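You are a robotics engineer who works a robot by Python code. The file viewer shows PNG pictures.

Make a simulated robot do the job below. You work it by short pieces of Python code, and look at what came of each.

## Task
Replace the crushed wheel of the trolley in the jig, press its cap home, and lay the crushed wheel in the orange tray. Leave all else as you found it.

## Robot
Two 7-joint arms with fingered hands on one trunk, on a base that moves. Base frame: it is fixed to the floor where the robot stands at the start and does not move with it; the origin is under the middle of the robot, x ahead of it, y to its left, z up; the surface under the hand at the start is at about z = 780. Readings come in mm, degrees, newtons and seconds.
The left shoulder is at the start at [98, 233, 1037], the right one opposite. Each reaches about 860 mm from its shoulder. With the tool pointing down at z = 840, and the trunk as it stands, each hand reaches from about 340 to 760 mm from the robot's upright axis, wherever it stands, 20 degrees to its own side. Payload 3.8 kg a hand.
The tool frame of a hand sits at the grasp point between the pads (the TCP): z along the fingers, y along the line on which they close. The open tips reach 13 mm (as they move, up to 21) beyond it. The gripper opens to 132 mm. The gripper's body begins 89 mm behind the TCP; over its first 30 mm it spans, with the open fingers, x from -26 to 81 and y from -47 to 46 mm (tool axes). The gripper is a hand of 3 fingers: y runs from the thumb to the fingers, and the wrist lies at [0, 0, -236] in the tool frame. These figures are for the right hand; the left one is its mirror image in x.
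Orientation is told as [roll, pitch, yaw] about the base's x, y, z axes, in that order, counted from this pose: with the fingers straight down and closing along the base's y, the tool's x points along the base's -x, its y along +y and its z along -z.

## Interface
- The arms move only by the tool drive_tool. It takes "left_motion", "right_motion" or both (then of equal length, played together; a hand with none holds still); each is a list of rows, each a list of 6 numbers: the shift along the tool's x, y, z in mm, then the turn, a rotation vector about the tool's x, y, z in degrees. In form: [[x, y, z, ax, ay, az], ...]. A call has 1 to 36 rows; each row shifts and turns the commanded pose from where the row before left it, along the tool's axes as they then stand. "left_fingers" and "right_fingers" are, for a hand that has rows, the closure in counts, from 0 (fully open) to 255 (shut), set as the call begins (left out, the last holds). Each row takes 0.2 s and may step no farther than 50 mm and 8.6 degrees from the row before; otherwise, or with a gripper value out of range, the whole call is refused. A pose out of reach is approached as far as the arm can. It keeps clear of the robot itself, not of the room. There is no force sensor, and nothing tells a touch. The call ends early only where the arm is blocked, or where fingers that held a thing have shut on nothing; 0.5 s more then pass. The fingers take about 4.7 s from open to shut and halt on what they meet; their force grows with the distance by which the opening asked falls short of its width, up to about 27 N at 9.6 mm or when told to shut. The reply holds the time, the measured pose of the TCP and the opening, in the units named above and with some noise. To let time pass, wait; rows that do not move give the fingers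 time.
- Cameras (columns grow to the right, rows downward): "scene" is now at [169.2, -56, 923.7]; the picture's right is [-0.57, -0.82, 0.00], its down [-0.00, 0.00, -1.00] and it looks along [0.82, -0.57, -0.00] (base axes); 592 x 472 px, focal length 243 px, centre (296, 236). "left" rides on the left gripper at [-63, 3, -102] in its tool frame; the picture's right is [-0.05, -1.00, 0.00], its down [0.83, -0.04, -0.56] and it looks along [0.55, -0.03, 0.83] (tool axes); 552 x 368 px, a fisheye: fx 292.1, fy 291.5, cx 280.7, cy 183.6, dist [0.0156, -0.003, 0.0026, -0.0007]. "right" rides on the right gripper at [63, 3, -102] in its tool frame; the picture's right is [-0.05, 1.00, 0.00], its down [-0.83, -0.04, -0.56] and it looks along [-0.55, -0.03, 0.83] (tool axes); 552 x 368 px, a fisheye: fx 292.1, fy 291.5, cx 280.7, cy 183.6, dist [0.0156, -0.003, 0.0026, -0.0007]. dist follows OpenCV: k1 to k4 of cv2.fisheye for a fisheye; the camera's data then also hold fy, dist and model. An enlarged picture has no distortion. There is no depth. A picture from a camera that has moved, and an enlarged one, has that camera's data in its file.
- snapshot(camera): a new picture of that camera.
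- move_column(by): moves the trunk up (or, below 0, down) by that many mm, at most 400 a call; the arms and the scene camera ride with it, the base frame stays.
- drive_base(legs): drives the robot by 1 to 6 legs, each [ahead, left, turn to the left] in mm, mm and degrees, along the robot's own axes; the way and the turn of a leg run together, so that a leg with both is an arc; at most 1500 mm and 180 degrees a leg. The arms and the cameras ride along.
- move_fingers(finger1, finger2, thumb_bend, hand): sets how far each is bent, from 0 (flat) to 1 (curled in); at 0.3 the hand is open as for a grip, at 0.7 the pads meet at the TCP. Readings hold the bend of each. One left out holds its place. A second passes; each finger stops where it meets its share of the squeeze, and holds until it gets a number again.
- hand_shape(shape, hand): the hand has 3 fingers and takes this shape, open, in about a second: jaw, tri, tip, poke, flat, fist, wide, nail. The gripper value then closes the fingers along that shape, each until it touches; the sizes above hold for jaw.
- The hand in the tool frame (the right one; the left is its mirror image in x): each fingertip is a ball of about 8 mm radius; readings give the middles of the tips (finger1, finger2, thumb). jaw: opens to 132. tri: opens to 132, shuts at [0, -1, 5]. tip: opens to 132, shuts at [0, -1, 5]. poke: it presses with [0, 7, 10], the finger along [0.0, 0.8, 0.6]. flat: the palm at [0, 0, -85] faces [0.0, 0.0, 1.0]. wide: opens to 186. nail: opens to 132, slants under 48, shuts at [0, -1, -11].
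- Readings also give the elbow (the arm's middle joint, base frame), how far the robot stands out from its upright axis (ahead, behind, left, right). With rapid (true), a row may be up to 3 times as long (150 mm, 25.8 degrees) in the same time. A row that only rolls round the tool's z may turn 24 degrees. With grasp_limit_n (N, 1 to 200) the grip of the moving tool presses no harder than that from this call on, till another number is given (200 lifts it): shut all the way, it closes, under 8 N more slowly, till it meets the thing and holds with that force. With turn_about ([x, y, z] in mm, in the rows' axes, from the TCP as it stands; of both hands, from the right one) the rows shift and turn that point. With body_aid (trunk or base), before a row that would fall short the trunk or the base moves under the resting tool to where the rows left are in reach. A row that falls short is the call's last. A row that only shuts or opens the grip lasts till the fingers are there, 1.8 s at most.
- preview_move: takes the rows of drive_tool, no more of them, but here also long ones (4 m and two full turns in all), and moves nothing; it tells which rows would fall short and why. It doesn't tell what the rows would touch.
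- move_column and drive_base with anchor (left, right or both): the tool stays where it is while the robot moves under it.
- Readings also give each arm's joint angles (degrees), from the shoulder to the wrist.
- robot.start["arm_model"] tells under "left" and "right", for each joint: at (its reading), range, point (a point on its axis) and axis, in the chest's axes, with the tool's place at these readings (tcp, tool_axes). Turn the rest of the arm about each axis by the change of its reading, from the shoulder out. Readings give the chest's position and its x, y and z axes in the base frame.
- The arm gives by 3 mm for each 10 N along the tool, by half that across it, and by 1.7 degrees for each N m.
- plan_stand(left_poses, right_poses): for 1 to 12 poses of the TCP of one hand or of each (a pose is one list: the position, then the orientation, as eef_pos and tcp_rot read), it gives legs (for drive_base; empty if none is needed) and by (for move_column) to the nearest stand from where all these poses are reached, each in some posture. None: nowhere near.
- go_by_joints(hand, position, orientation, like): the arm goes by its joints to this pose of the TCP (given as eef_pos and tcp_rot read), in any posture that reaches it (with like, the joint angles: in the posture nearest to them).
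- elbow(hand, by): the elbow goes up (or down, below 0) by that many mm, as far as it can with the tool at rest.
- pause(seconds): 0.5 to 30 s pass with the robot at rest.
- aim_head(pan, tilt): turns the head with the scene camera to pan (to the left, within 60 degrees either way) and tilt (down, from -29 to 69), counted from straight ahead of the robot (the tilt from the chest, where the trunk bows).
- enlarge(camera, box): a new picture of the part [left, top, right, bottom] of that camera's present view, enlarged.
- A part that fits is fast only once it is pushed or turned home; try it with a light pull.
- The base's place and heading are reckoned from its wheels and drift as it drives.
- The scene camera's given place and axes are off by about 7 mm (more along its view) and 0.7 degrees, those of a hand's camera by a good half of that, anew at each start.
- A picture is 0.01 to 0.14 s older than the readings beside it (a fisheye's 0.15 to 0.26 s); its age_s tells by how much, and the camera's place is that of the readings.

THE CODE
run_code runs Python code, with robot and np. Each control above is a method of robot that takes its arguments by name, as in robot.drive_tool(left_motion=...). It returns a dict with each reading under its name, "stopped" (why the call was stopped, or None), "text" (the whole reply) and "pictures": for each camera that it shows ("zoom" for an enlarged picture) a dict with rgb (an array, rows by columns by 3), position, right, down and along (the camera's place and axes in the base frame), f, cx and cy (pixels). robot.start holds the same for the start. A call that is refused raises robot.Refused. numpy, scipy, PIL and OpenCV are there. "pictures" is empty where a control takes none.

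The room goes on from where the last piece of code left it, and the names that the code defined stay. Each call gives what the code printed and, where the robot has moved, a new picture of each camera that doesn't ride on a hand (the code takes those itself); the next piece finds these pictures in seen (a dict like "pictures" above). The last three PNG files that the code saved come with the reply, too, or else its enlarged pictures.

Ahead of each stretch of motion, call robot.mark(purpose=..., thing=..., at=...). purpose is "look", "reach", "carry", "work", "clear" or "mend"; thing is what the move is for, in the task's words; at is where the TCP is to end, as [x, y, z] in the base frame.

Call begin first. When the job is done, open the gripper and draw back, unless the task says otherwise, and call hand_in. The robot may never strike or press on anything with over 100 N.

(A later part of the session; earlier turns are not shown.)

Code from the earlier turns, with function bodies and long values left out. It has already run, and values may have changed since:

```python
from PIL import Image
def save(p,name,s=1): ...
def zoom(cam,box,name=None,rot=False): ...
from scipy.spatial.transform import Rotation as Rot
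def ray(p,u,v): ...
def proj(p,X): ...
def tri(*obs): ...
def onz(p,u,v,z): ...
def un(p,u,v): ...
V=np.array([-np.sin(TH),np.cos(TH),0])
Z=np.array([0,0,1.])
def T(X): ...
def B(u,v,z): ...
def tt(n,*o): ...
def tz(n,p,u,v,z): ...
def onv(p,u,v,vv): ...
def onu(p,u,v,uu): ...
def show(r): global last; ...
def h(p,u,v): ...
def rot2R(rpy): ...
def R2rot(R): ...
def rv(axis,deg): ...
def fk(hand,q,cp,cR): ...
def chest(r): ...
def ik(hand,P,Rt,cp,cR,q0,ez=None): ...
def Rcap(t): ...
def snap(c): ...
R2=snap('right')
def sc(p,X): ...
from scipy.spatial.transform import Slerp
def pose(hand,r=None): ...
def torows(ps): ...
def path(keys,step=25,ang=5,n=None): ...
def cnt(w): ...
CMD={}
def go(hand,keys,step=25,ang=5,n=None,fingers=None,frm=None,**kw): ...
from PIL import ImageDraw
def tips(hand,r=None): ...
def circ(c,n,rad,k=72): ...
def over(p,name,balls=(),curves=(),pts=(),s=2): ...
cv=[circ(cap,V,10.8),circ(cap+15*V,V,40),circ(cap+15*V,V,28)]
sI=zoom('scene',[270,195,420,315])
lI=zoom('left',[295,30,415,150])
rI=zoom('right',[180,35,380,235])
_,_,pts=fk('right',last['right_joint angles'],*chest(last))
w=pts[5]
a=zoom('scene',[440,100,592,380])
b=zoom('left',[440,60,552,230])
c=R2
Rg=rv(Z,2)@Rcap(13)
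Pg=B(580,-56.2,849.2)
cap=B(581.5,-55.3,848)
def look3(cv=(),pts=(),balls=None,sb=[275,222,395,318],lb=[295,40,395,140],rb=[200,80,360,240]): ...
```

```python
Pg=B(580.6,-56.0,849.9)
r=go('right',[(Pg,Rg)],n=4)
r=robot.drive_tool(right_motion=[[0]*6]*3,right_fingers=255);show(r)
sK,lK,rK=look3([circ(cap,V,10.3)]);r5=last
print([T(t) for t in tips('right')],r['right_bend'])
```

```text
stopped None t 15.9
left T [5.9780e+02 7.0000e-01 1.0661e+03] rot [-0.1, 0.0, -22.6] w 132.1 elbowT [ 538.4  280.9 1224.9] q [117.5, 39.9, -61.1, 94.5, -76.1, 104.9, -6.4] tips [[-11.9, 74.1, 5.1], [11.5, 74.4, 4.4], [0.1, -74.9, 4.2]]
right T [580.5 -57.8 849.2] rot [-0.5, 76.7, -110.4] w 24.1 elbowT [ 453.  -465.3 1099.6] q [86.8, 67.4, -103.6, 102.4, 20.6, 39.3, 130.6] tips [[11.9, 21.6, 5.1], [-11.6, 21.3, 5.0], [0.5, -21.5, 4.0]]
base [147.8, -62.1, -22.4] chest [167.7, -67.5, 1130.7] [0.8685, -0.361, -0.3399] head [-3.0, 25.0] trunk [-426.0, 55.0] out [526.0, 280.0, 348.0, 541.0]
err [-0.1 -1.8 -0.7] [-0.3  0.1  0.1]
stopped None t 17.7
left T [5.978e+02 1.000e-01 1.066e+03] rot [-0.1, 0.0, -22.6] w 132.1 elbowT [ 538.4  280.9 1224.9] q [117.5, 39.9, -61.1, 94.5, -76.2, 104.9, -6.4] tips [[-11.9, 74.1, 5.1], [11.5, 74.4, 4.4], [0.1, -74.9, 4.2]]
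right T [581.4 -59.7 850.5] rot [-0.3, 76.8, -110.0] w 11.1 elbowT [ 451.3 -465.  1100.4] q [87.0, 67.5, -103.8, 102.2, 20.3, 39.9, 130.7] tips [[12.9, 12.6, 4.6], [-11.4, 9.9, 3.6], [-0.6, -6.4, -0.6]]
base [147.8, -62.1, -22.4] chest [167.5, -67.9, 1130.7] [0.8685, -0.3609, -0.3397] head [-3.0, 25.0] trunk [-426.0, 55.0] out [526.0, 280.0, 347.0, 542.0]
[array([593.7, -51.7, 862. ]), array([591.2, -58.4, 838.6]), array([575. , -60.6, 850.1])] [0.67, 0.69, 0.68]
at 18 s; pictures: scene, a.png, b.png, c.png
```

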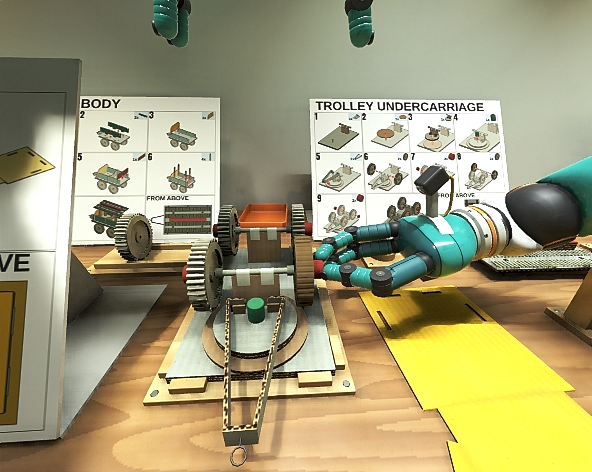

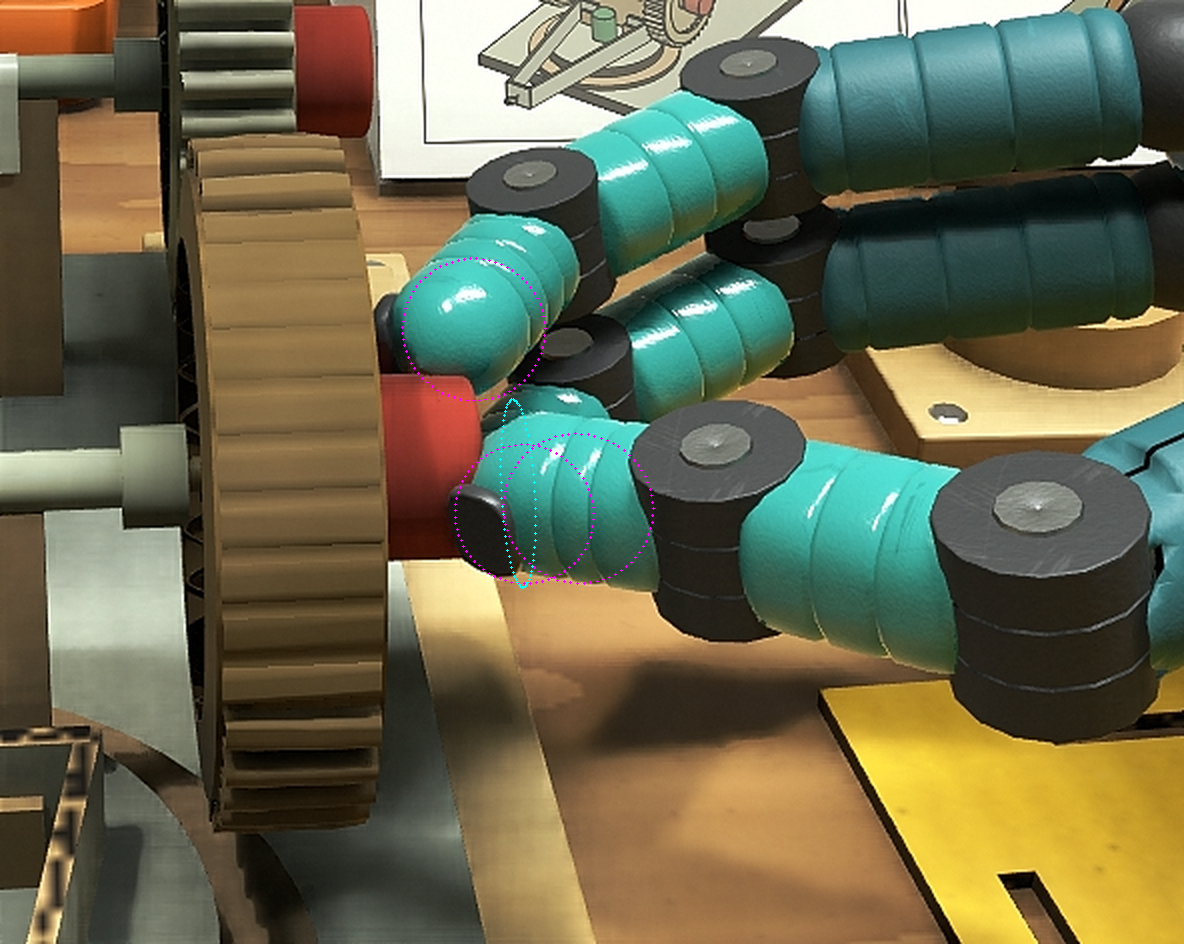

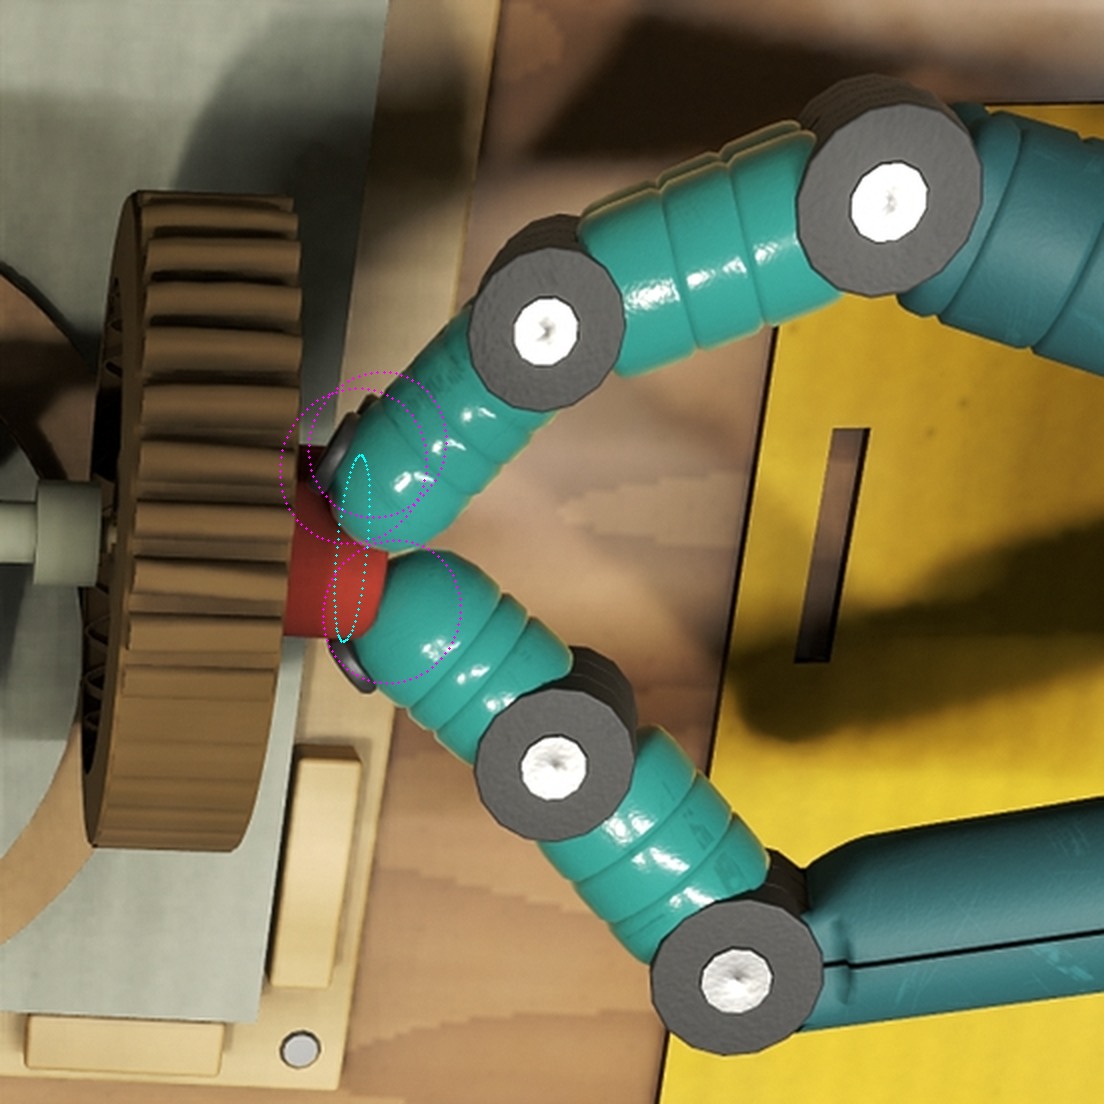

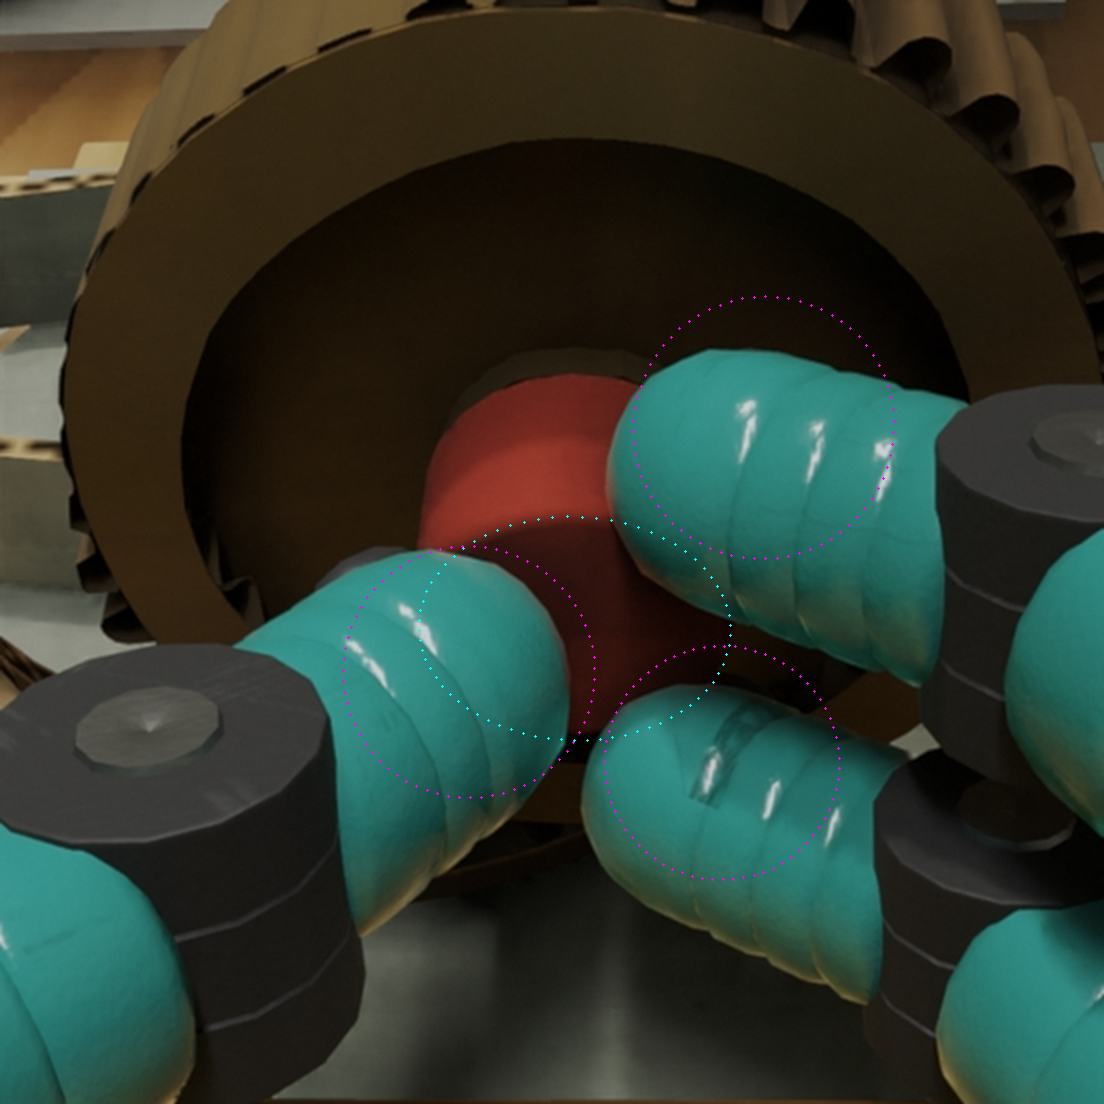

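```python
def Rpinch(t):
    e=np.array([11.6,34.6,1.0]);e/=np.linalg.norm(e)
    z=np.array([0,0,1.]);z-=e*(z@e);z/=np.linalg.norm(z)
    A=np.stack([np.cross(e,z),e,z],1)
    return Rcap(t)@A.T
mp=np.array([6.2,-0.2,4.5])
Rg=Rpinch(48)
Pg=B(582,-48,848)-Rg@mp
print(T(Pg))
st=(CMD['right'][0],CMD['right'][1])
ps=path([st,(B(581,-66,850),Slerp([0,1],Rot.from_matrix([st[1],Rg]))(0.3).as_matrix()),(Pg-9*V,Rg)],step=6,ang=4.5)
rows=[[0]*6]+torows(ps);print(len(rows));pv=robot.preview_move(right_motion=rows);print(pv['text'])
q,e,pts=ik('right',Pg,Rg,*chest(last),np.array(last['right_joint angles']));print(q.round(),e)
```

```text
[580.1 -55.4 847.3]
10
every row is in reach
right fingertips at the last pose, as now bent (base frame): [[532.0, -276.0, 848.0], [515.0, -287.0, 834.0], [508.0, -273.0, 848.0]]
[ 130.   56. -139.  117.   32.   11.  158.] 0.0001534663558949363
at 18 s; pictures: scene
```

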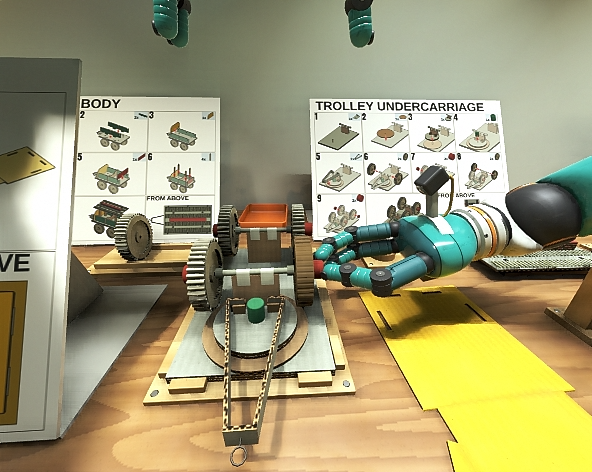

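```python
for t in (30,38,46):
  for ph in (20,0,-20,-40):
    Rt=rv(V,ph)@Rpinch(t)
    for ez in (1100,1160):
        q,e,pts=ik('right',B(582,-48,848)-Rt@mp,Rt,*chest(last),np.array(last['right_joint angles']),ez)
        q2,e2,pts2=ik('right',B(582,-135,865)-Rt@mp,Rt,*chest(last),q,ez+30)
        print(t,ph,q.round(),round(e,1),T(pts[3])[2],'|',q2.round(),round(e2,1),T(pts2[3])[2],T(pts2[5]))
```

```text
30 20 [ 114.   59. -131.  103.   28.   38.  170.] 0.2 1193.5 | [ 119.   68. -141.  101.   23.   49.  170.] 0.1 1217.5 [ 613.5 -346.5  975.9]
30 20 [ 114.   59. -131.  103.   28.   38.  170.] 0.1 1193.7 | [ 119.   68. -141.  101.   23.   49.  170.] 0.0 1217.7 [ 613.5 -346.5  976.1]
30 0 [  97.   70. -108.  113.    4.   19.  170.] 0.1 1147.4 | [  98.   82. -111.  111.   -0.   32.  170.] 0.1 1171.8 [ 573.6 -346.5  980.1]
30 0 [ 102.   69. -114.  113.   15.   20.  160.] 0.0 1160.1 | [ 106.   80. -122.  111.   10.   33.  161.] 0.0 1190.0 [ 573.6 -346.5  980.2]
30 -20 [ 80.  74. -90. 120. -20.   6. 170.] 0.0 1101.5 | [ 73.  87. -83. 118. -11.  21. 160.] 0.0 1130.0 [ 534.7 -346.5  970.4]
30 -20 [ 101.   70. -118.  120.   68.   15.   88.] 0.0 1159.8 | [ 106.   83. -125.  118.   33.   24.  119.] 0.0 1190.2 [ 534.7 -346.5  970.4]
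30 -40 [ 80.  73. -98. 124.  99.  13.  30.] 0.0 1100.2 | [ 73.  87. -90. 122.  35.  17.  92.] 0.0 1130.5 [ 501.6 -346.5  947.9]
30 -40 [ 104.   67. -127.  123.   99.   30.   38.] 0.0 1160.0 | [ 107.   81. -134.  121.   67.   31.   65.] 0.0 1190.1 [ 501.6 -346.5  947.8]
38 20 [ 125.   52. -143.  103.   33.   38.  170.] 0.2 1236.1 | [ 124.   65. -145.  103.   22.   46.  170.] 12.3 1236.2 [ 617.  -333.2  991.5]
38 20 [ 125.   52. -143.  103.   33.   38.  170.] 0.1 1236.2 | [ 124.   65. -145.  103.   22.   46.  170.] 12.3 1236.2 [ 617.  -333.2  991.5]
38 0 [ 112.   66. -122.  116.   10.   14.  170.] 0.2 1197.4 | [ 117.   78. -130.  114.    4.   27.  170.] 0.2 1220.1 [ 573.6 -328.5 1008.3]
38 0 [ 113.   66. -123.  116.   10.   14.  170.] 0.1 1197.6 | [ 117.   78. -130.  114.    4.   27.  170.] 0.1 1220.3 [ 573.6 -328.4 1008.4]
38 -20 [ 78.  74. -84. 125.  71. -13.  81.] 0.0 1100.2 | [ 69.  88. -74. 124. 128. -18.  21.] 0.0 1129.8 [ 525.1 -328.4  996.9]
38 -20 [  98.   72. -109.  125.  -13.   -4.  170.] 0.0 1155.8 | [ 103.   86. -116.  124.    7.   11.  146.] 0.0 1189.7 [ 525.  -328.4  997. ]
38 -40 [ 80.  74. -94. 130. -24. -17. 155.] 0.0 1099.8 | [ 67.  89. -81. 129.  73.   3.  55.] 0.0 1128.9 [ 483.4 -328.4  969.5]
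38 -40 [  88.   73. -104.  130.  -37.  -20.  170.] 0.1 1121.0 | [ 105.   85. -127.  128.   90.   20.   43.] 0.0 1189.8 [ 483.4 -328.4  969.5]
46 20 [ 129.   49. -145.  105.   33.   34.  170.] 15.2 1253.3 | [ 125.   64. -145.  104.   19.   43.  170.] 32.6 1241.7 [ 617.  -322.1  998.1]
46 20 [ 129.   49. -145.  106.   33.   34.  170.] 15.2 1253.4 | [ 125.   64. -145.  104.   19.   43.  170.] 32.6 1241.7 [ 617.  -322.1  998.1]
46 0 [ 125.   60. -134.  117.   17.   11.  170.] 0.3 1243.9 | [ 131.   72. -144.  117.    9.   22.  170.] 0.2 1264.8 [ 573.6 -306.7 1033.7]
46 0 [ 125.   60. -134.  117.   17.   11.  170.] 0.1 1244.1 | [ 131.   72. -144.  117.    9.   22.  170.] 0.1 1265.0 [ 573.6 -306.6 1033.9]
46 -20 [ 79.  72. -80. 129.  57. -26.  98.] 0.0 1100.2 | [ 68.  87. -69. 129.  92. -23.  60.] 0.0 1130.0 [ 516.3 -306.5 1020.9]
46 -20 [  99.   72. -105.  129.   35.  -16.  125.] 0.0 1160.1 | [ 101.   87. -109.  129.  100.   -9.   54.] 0.0 1189.8 [ 516.3 -306.5 1020.9]
46 -40 [ 81.  72. -93. 135.  -3. -30. 137.] 0.0 1100.0 | [ 66.  89. -78. 135.   9. -13. 121.] 0.0 1130.2 [ 466.9 -306.5  989.1]
46 -40 [ 102.   68. -119.  134.  -25.  -33.  166.] 0.0 1159.8 | [  97.   88. -114.  135.  -37.  -16.  170.] 0.0 1178.0 [ 466.9 -306.5  989.1]
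at 18 s; pictures: none, as the robot has not moved
```

```python
for t in (18,22,26):
  for ph in (-5,-12,-19):
    Rt=rv(V,ph)@Rpinch(t)
    for ez in (1100,1140):
        q,e,pts=ik('right',B(582,-48,848)-Rt@mp,Rt,*chest(last),np.array(last['right_joint angles']),ez)
        q2,e2,pts2=ik('right',B(582,-135,885)-Rt@mp,Rt,*chest(last),q,ez+30)
        print(t,ph,q.round(),round(e,1),T(pts[3])[2],T(pts[5]),'|',q2.round(),round(e2,1),T(pts2[3])[2],T(pts2[5]))
```

```text
18 -5 [ 84.  70. -99. 109.  19.  28. 145.] 0.0 1100.1 [ 567.7 -278.8  915.7] | [ 79.  83. -92. 109.   6.  40. 158.] 0.0 1130.1 [ 567.6 -365.8  952.7]
18 -5 [  98.   66. -119.  108.   42.   33.  126.] 0.0 1139.9 [ 567.7 -278.8  915.7] | [  99.   81. -119.  108.   24.   42.  142.] 0.0 1170.1 [ 567.7 -365.8  952.7]
18 -12 [  84.   70. -100.  110.   25.   26.  132.] 0.0 1100.0 [ 559.5 -278.8  913.5] | [ 78.  84. -92. 110.   9.  38. 148.] 0.0 1130.1 [ 559.5 -365.8  950.5]
18 -12 [  98.   66. -120.  110.   48.   33.  113.] 0.0 1139.9 [ 559.5 -278.8  913.5] | [  99.   81. -119.  110.   27.   41.  132.] 0.0 1170.1 [ 559.5 -365.8  950.5]
18 -19 [  84.   70. -101.  111.   32.   25.  118.] 0.0 1100.0 [ 551.7 -278.8  910.2] | [ 78.  84. -92. 111.  13.  36. 137.] 0.0 1130.1 [ 551.7 -365.8  947.2]
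18 -19 [  99.   66. -121.  111.   54.   33.  101.] 0.0 1139.8 [ 551.7 -278.8  910.2] | [  99.   81. -120.  111.   31.   40.  121.] 0.0 1170.1 [ 551.7 -365.8  947.2]
22 -5 [ 82.  71. -94. 111.   6.  23. 159.] 0.0 1100.2 [ 566.3 -273.4  931.6] | [ 76.  85. -86. 111.  -4.  36. 168.] 0.0 1130.1 [ 566.3 -360.4  968.6]
22 -5 [  97.   68. -114.  111.   34.   26.  134.] 0.0 1139.9 [ 566.3 -273.4  931.6] | [  97.   83. -113.  111.   15.   37.  151.] 0.0 1170.1 [ 566.3 -360.4  968.6]
22 -12 [ 82.  72. -95. 113.  13.  20. 144.] 0.0 1100.1 [ 556.2 -273.4  929.1] | [ 75.  85. -85. 113.  -1.  33. 158.] 0.0 1130.1 [ 556.2 -360.4  966.1]
22 -12 [  97.   69. -115.  113.   42.   25.  119.] 0.0 1139.9 [ 556.2 -273.4  929. ] | [  97.   84. -113.  113.   19.   35.  140.] 0.0 1170.1 [ 556.2 -360.4  966.1]
22 -19 [ 82.  72. -96. 114.  24.  18. 126.] 0.0 1100.0 [ 546.5 -273.4  925.3] | [ 74.  86. -86. 114.   4.  31. 146.] 0.0 1130.1 [ 546.5 -360.4  962.3]
22 -19 [  97.   69. -116.  114.   52.   25.  102.] 0.0 1139.8 [ 546.5 -273.4  925.3] | [  96.   84. -114.  114.   25.   33.  127.] 0.0 1170.1 [ 546.5 -360.4  962.3]
26 -5 [ 84.  72. -95. 113.  -5.  19. 170.] 0.0 1109.5 [ 564.9 -267.   947. ] | [ 85.  86. -94. 113.  -5.  33. 170.] 0.0 1151.1 [ 564.9 -354.   984. ]
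26 -5 [  95.   70. -109.  113.   21.   20.  147.] 0.0 1140.0 [ 564.9 -267.   947.1] | [  95.   85. -107.  113.    5.   33.  161.] 0.0 1170.1 [ 564.9 -354.   984.1]
26 -12 [ 81.  72. -91. 115.  -5.  15. 163.] 0.0 1100.3 [ 553.  -267.   944.2] | [ 72.  86. -80. 115. -12.  30. 170.] 0.0 1130.1 [ 553.  -354.   981.2]
26 -12 [  95.   71. -110.  115.   34.   18.  127.] 0.0 1139.9 [ 553.  -267.   944.2] | [  94.   86. -108.  115.    9.   30.  150.] 0.0 1170.1 [ 553.  -354.   981.2]
26 -19 [ 80.  73. -92. 117.  10.  12. 141.] 0.0 1100.2 [ 541.5 -267.   940. ] | [ 71.  87. -80. 117.  -7.  26. 158.] 0.0 1130.1 [ 541.5 -354.   977. ]
26 -19 [  95.   71. -112.  117.   50.   17.  104.] 0.0 1139.8 [ 541.5 -267.   940. ] | [  94.   87. -109.  117.   16.   27.  136.] 0.0 1170.2 [ 541.5 -354.   977. ]
at 18 s; pictures: none, as the robot has not moved
```

```python
Rg=rv(V,-15)@Rpinch(20)
Pg=B(581.8,-51.5,848)-Rg@mp
robot.mark(purpose='mend',thing='cap of the crushed wheel (grip anew)',at=Pg.tolist())
ps=path([CMD['right'],((Pg+CMD['right'][0])/2-4*V,Slerp([0,1],Rot.from_matrix([CMD['right'][1],Rg]))(0.6).as_matrix()),(Pg,Rg)],n=5)
r=robot.drive_tool(right_motion=[[0]*6]*3+torows(ps),right_fingers=cnt(27));show(r);CMD['right']=(Pg,Rg)
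print(T(Pg),[T(t) for t in tips('right')],r['right_bend'])
sK,lK,rK=look3([circ(cap,V,10.3)]);r5=last
```

```text
stopped None t 20.2
left T [5.9770e+02 8.0000e-01 1.0661e+03] rot [-0.1, 0.0, -22.6] w 132.1 elbowT [ 538.4  280.9 1224.9] q [117.5, 39.9, -61.1, 94.5, -76.1, 104.9, -6.4] tips [[-11.9, 74.1, 5.1], [11.5, 74.4, 4.4], [0.1, -74.9, 4.2]]
right T [580.9 -58.4 843.3] rot [-7.0, 71.1, -126.2] w 26.9 elbowT [ 435.  -481.3 1108. ] q [84.6, 71.5, -100.7, 111.8, 26.2, 23.8, 128.6] tips [[11.7, 22.9, 5.3], [-11.6, 22.0, 5.0], [-0.2, -22.7, 4.2]]
base [147.8, -62.0, -22.4] chest [167.7, -67.4, 1130.7] [0.8685, -0.361, -0.3398] head [-3.0, 25.0] trunk [-426.0, 55.0] out [526.0, 280.0, 348.0, 557.0]
[581.  -57.7 843.6] [array([605.1, -52.8, 851.8]), array([602.3, -60.3, 829.8]), array([558.9, -51.6, 842.7])] [0.62, 0.62, 0.62]
at 20 s; pictures: scene, a.png, b.png, c.png
```

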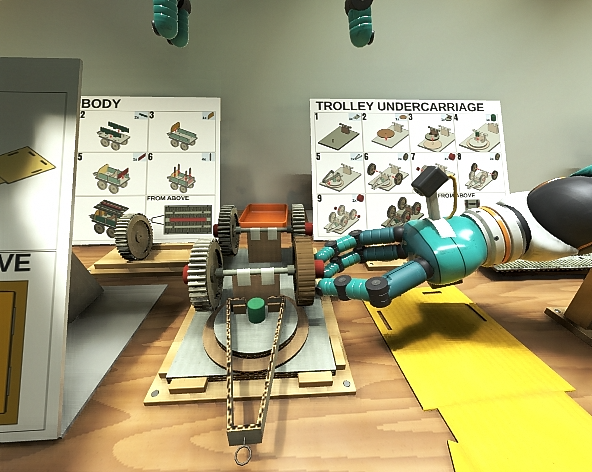

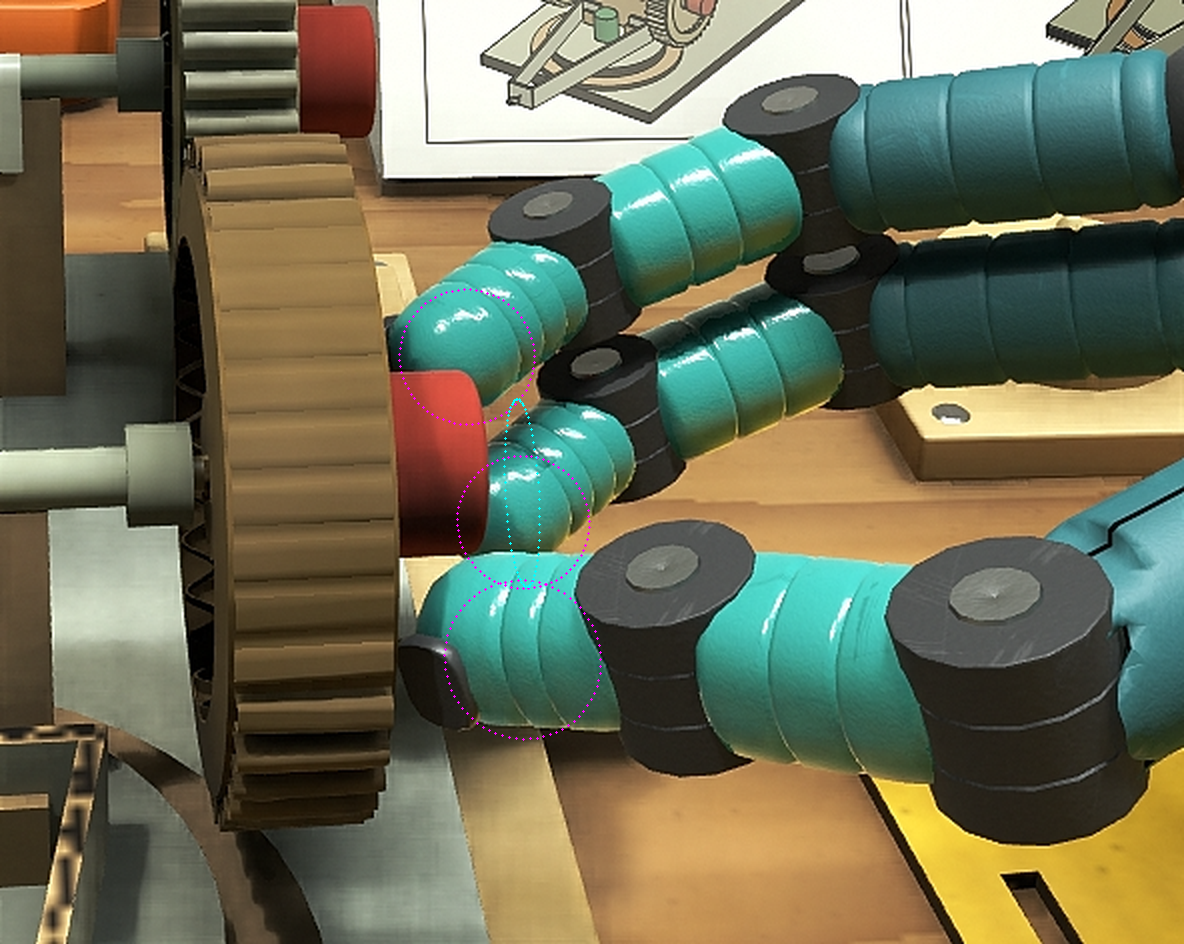

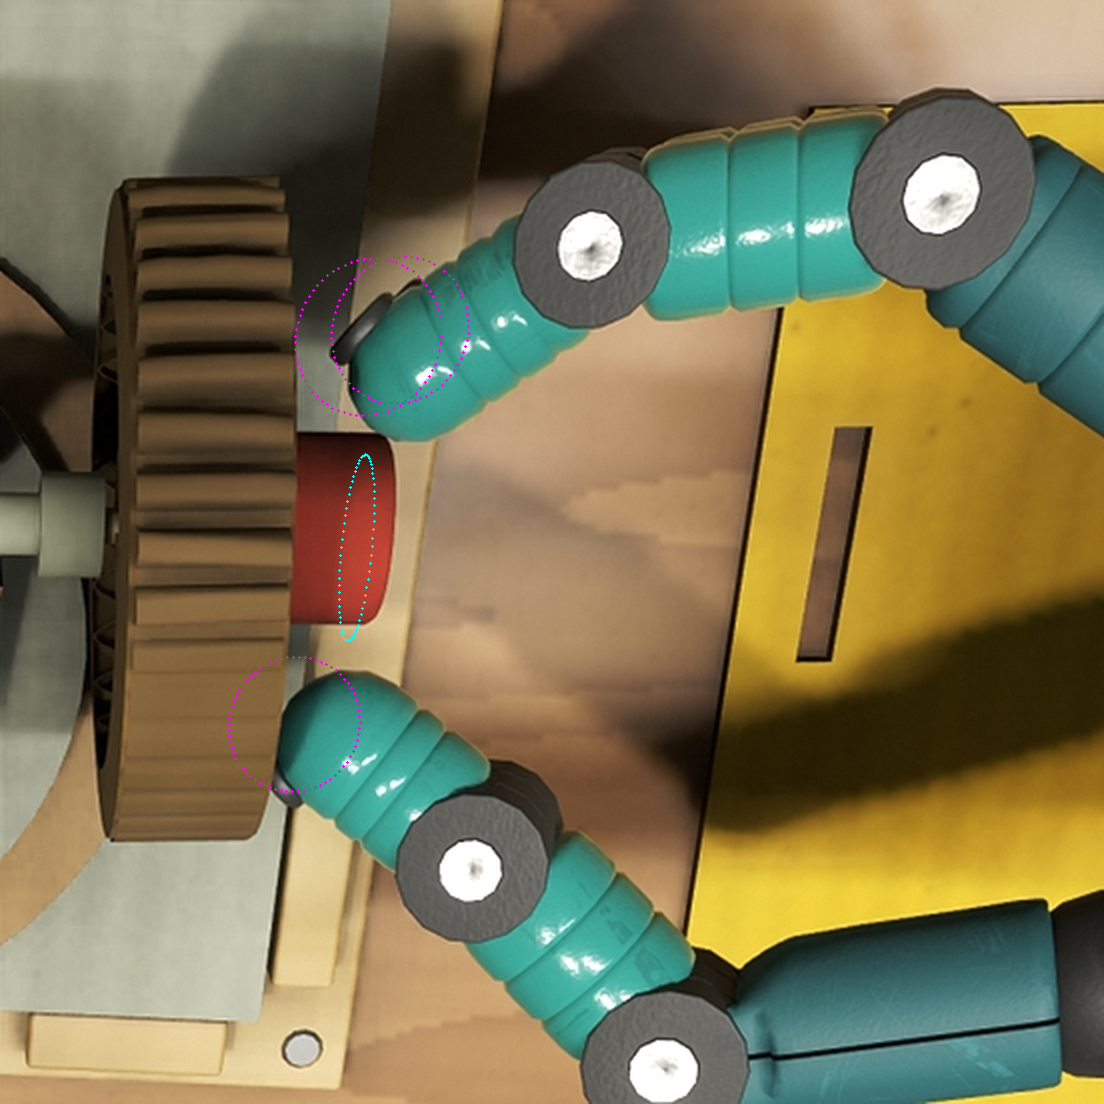

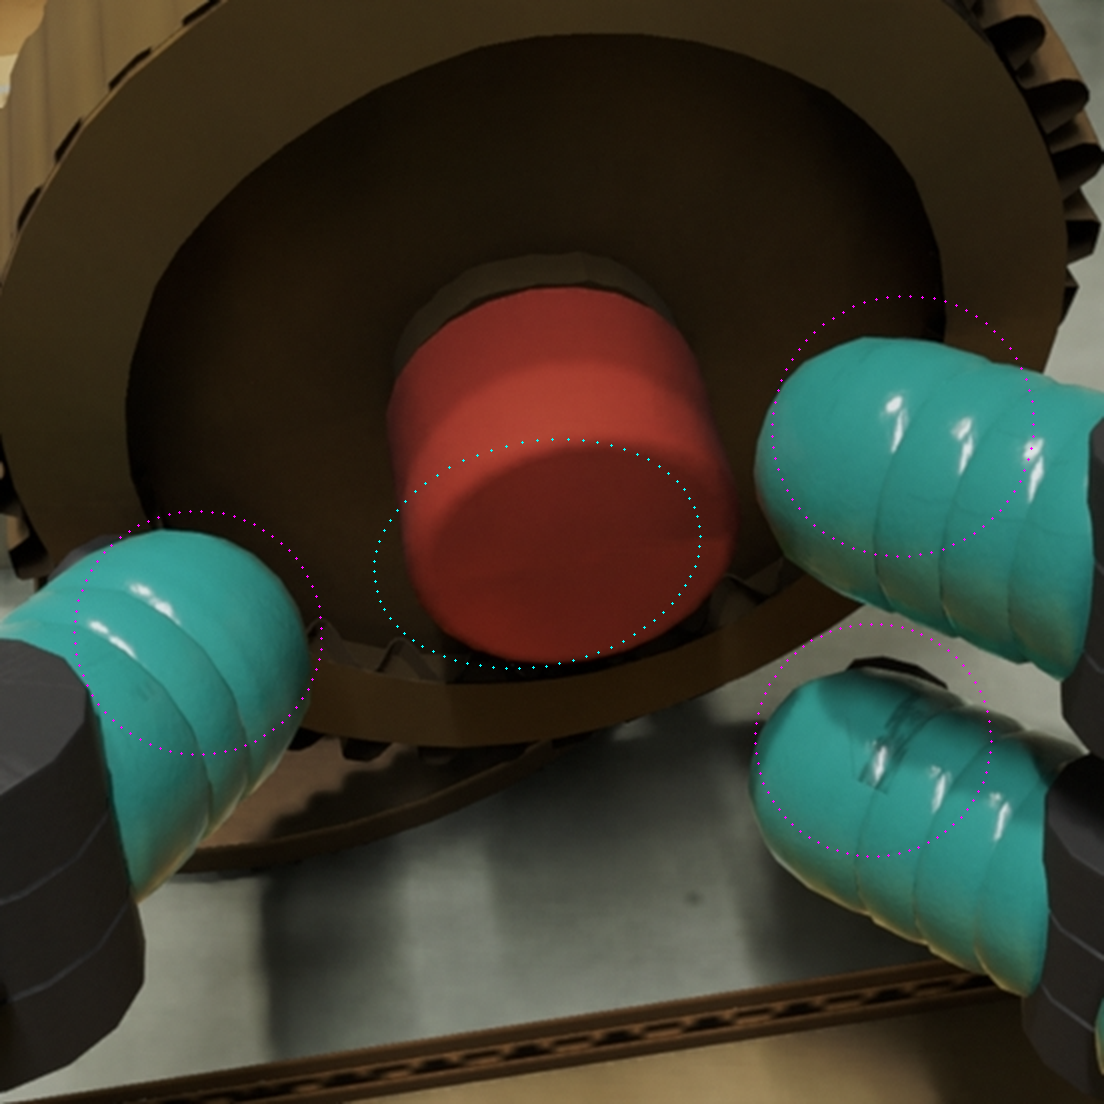

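```python
Rg=rv(Z,3)@rv(V,-15)@Rpinch(20)
Pg=B(583.6,-48.3,848.4)-Rg@mp
r=go('right',[(Pg,Rg)],n=3)
print([T(t) for t in tips('right')])
cap=B(583.8,-53.7,848)
sK,lK,rK=look3([circ(cap,V,10.3)]);r5=last
```

```text
stopped None t 21.8
left T [5.9770e+02 5.0000e-01 1.0661e+03] rot [-0.1, 0.0, -22.6] w 132.1 elbowT [ 538.4  280.9 1224.9] q [117.5, 39.9, -61.1, 94.5, -76.1, 104.9, -6.4] tips [[-11.9, 74.1, 5.1], [11.5, 74.4, 4.4], [0.1, -74.9, 4.2]]
right T [581.8 -55.9 842.8] rot [-7.1, 71.1, -123.6] w 26.4 elbowT [ 443.3 -471.6 1112.2] q [87.4, 69.9, -103.3, 109.5, 24.1, 26.7, 131.1] tips [[10.8, 20.1, 5.1], [-11.6, 22.0, 5.0], [-0.8, -22.8, 4.3]]
base [147.8, -62.1, -22.4] chest [167.6, -67.6, 1130.7] [0.8685, -0.3609, -0.3398] head [-3.0, 25.0] trunk [-426.0, 55.0] out [526.0, 280.0, 348.0, 549.0]
err [-1.3 -1.4 -1.2] [ 0.1  0.3 -0.2]
[array([602.9, -49.4, 850.6]), array([603.3, -56.7, 829.3]), array([559.4, -50.2, 841.6])]
at 22 s; pictures: scene, a.png, b.png, c.png
```

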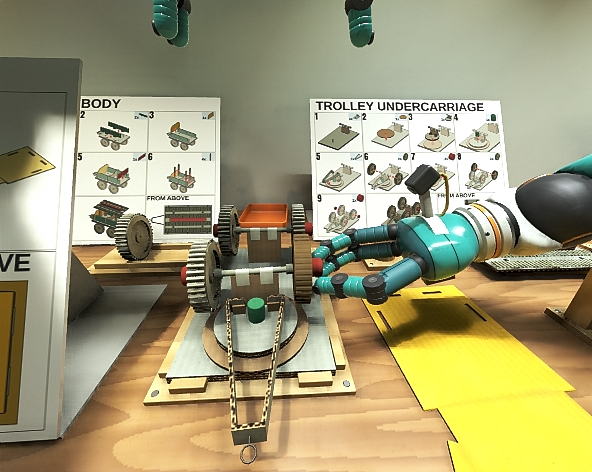

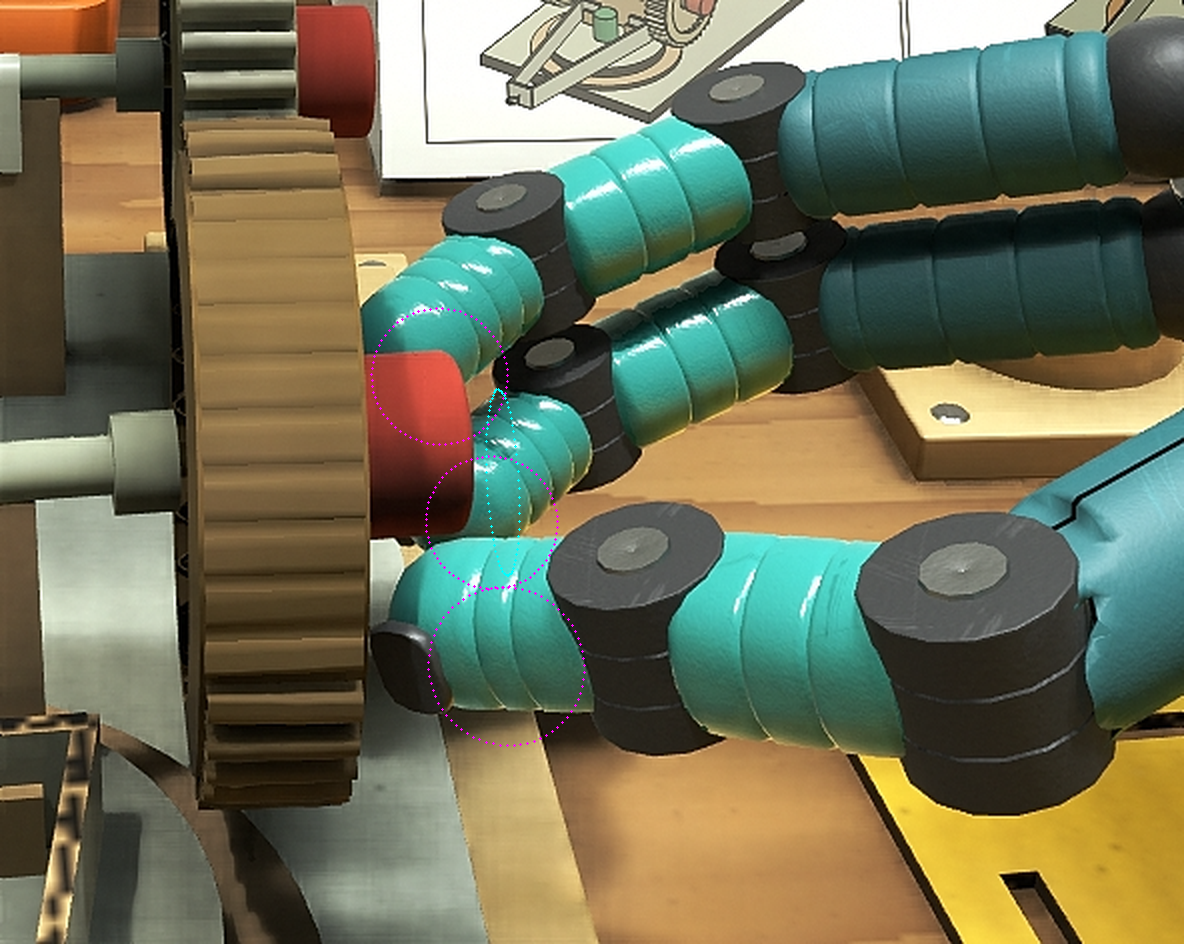

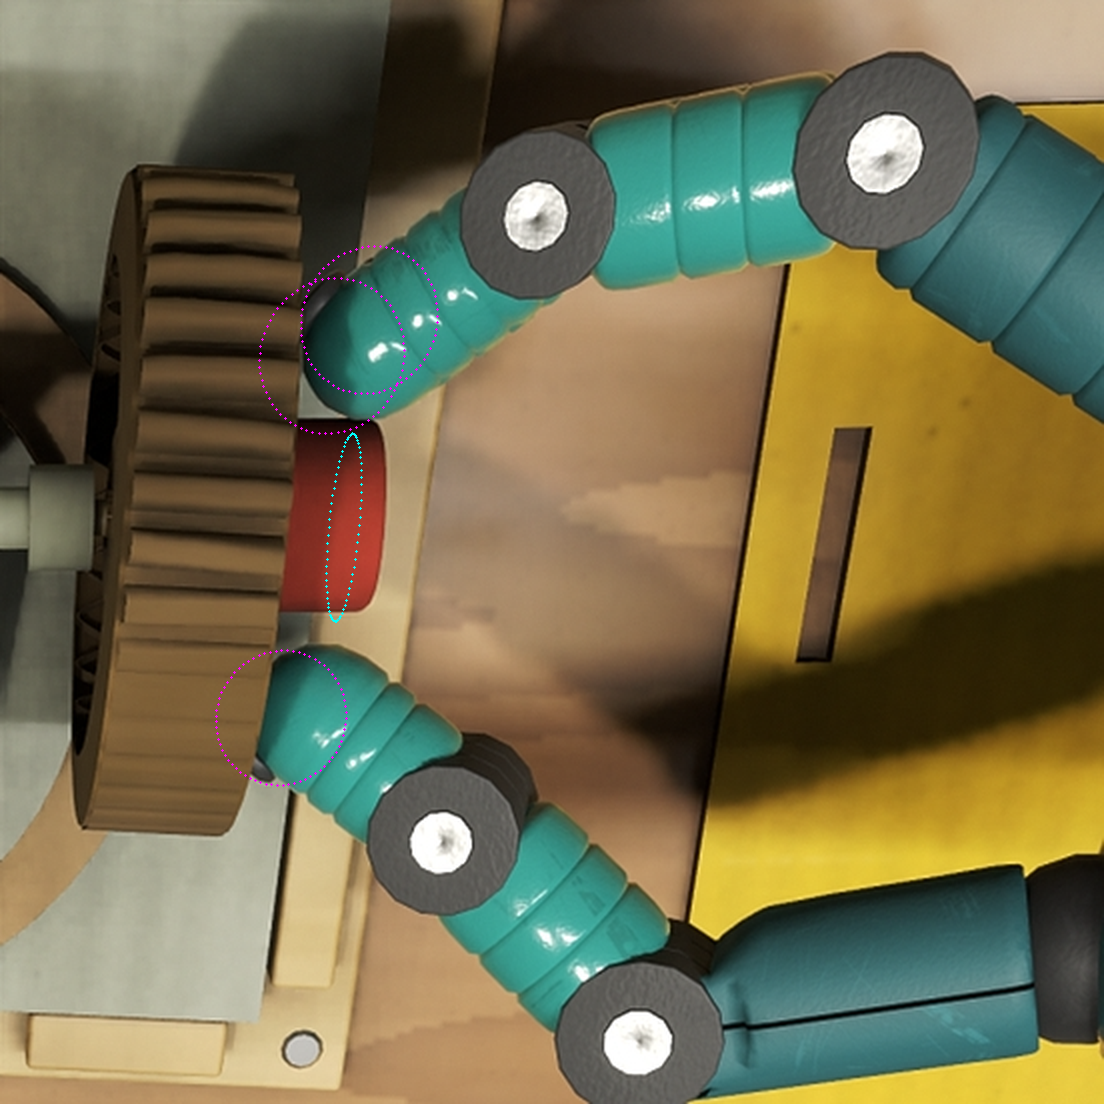

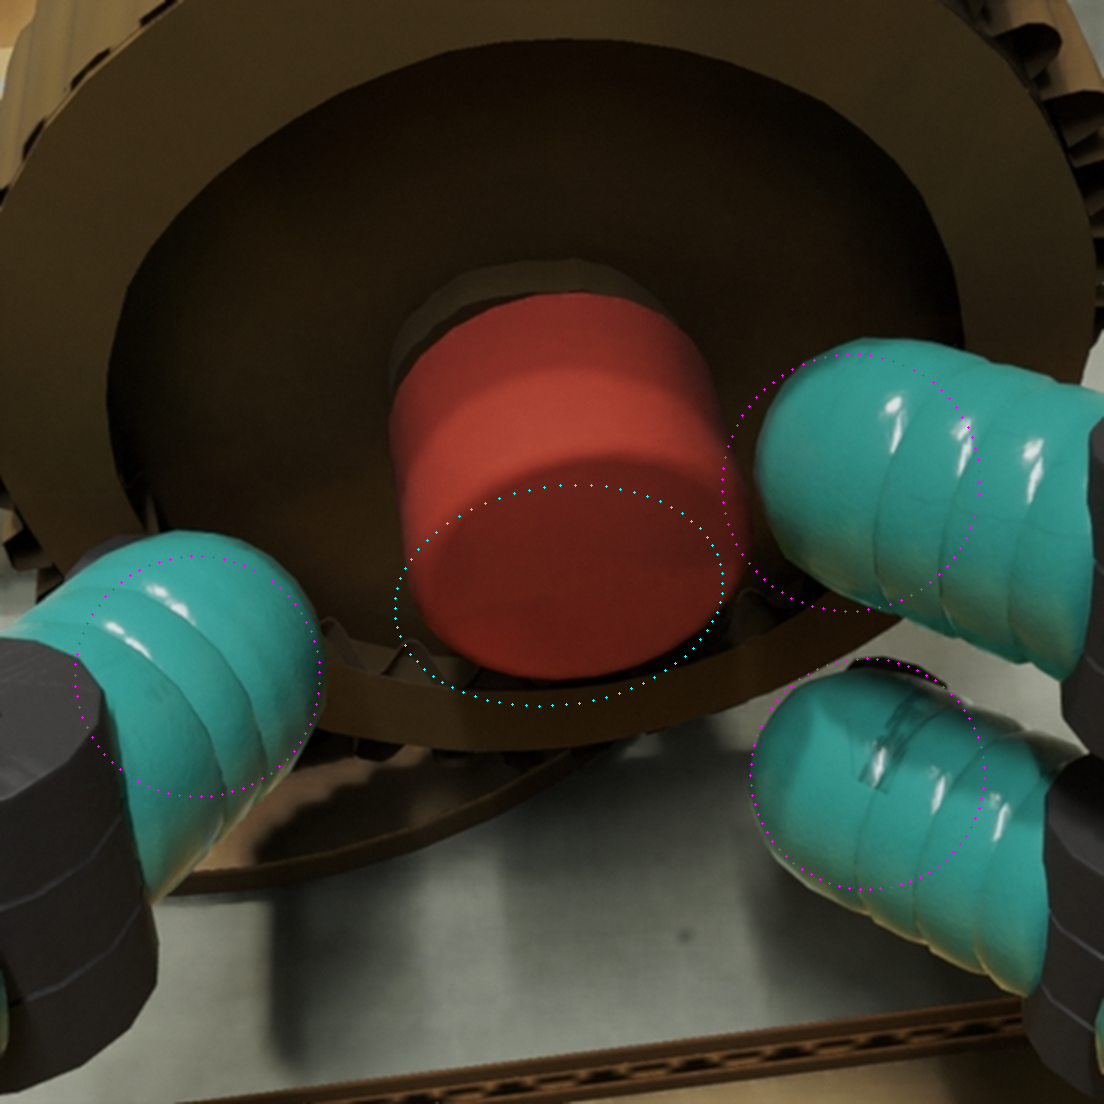

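```python
r=robot.move_fingers(hand='right',thumb_bend=0.652);print(r['right_bend'],r['right_fingertips'])
Pg=Pg+B(0.3,2.0,0)
r=go('right',[(Pg,Rg)],n=2)
print([T(t) for t in tips('right')])
cap=B(585.4,-52.8,848)
sK,lK,rK=look3([circ(cap,V,10.3)],balls=[]);r5=last
```

```text
[0.62, 0.62, 0.59] [[11.6, 21.9, 4.9], [-11.6, 22.0, 5.0], [0.2, -25.0, 2.4]]
stopped None t 24.0
left T [5.980e+02 8.000e-01 1.066e+03] rot [-0.1, 0.0, -22.6] w 132.1 elbowT [ 538.4  280.9 1224.9] q [117.5, 39.9, -61.1, 94.5, -76.1, 104.9, -6.4] tips [[-11.9, 74.1, 5.1], [11.5, 74.4, 4.4], [0.1, -74.9, 4.2]]
right T [584.8 -52.8 843.6] rot [-7.1, 71.0, -123.5] w 25.4 elbowT [ 446.5 -469.5 1109.1] q [87.5, 69.5, -103.2, 109.3, 24.2, 26.4, 131.1] tips [[12.1, 22.0, 5.5], [-11.6, 22.0, 5.0], [-0.3, -16.0, 1.4]]
base [147.8, -62.0, -22.4] chest [167.9, -67.6, 1130.7] [0.8685, -0.3608, -0.34] head [-3.0, 25.0] trunk [-426.0, 55.0] out [526.0, 280.0, 348.0, 548.0]
err [ 1.4 -0.2 -0.4] [ 0.   0.3 -0.1]
[array([607.9, -45.5, 852.4]), array([606.3, -53.6, 830.1]), array([569. , -50.2, 843.5])]
at 24 s; pictures: scene, a.png, b.png, c.png
```

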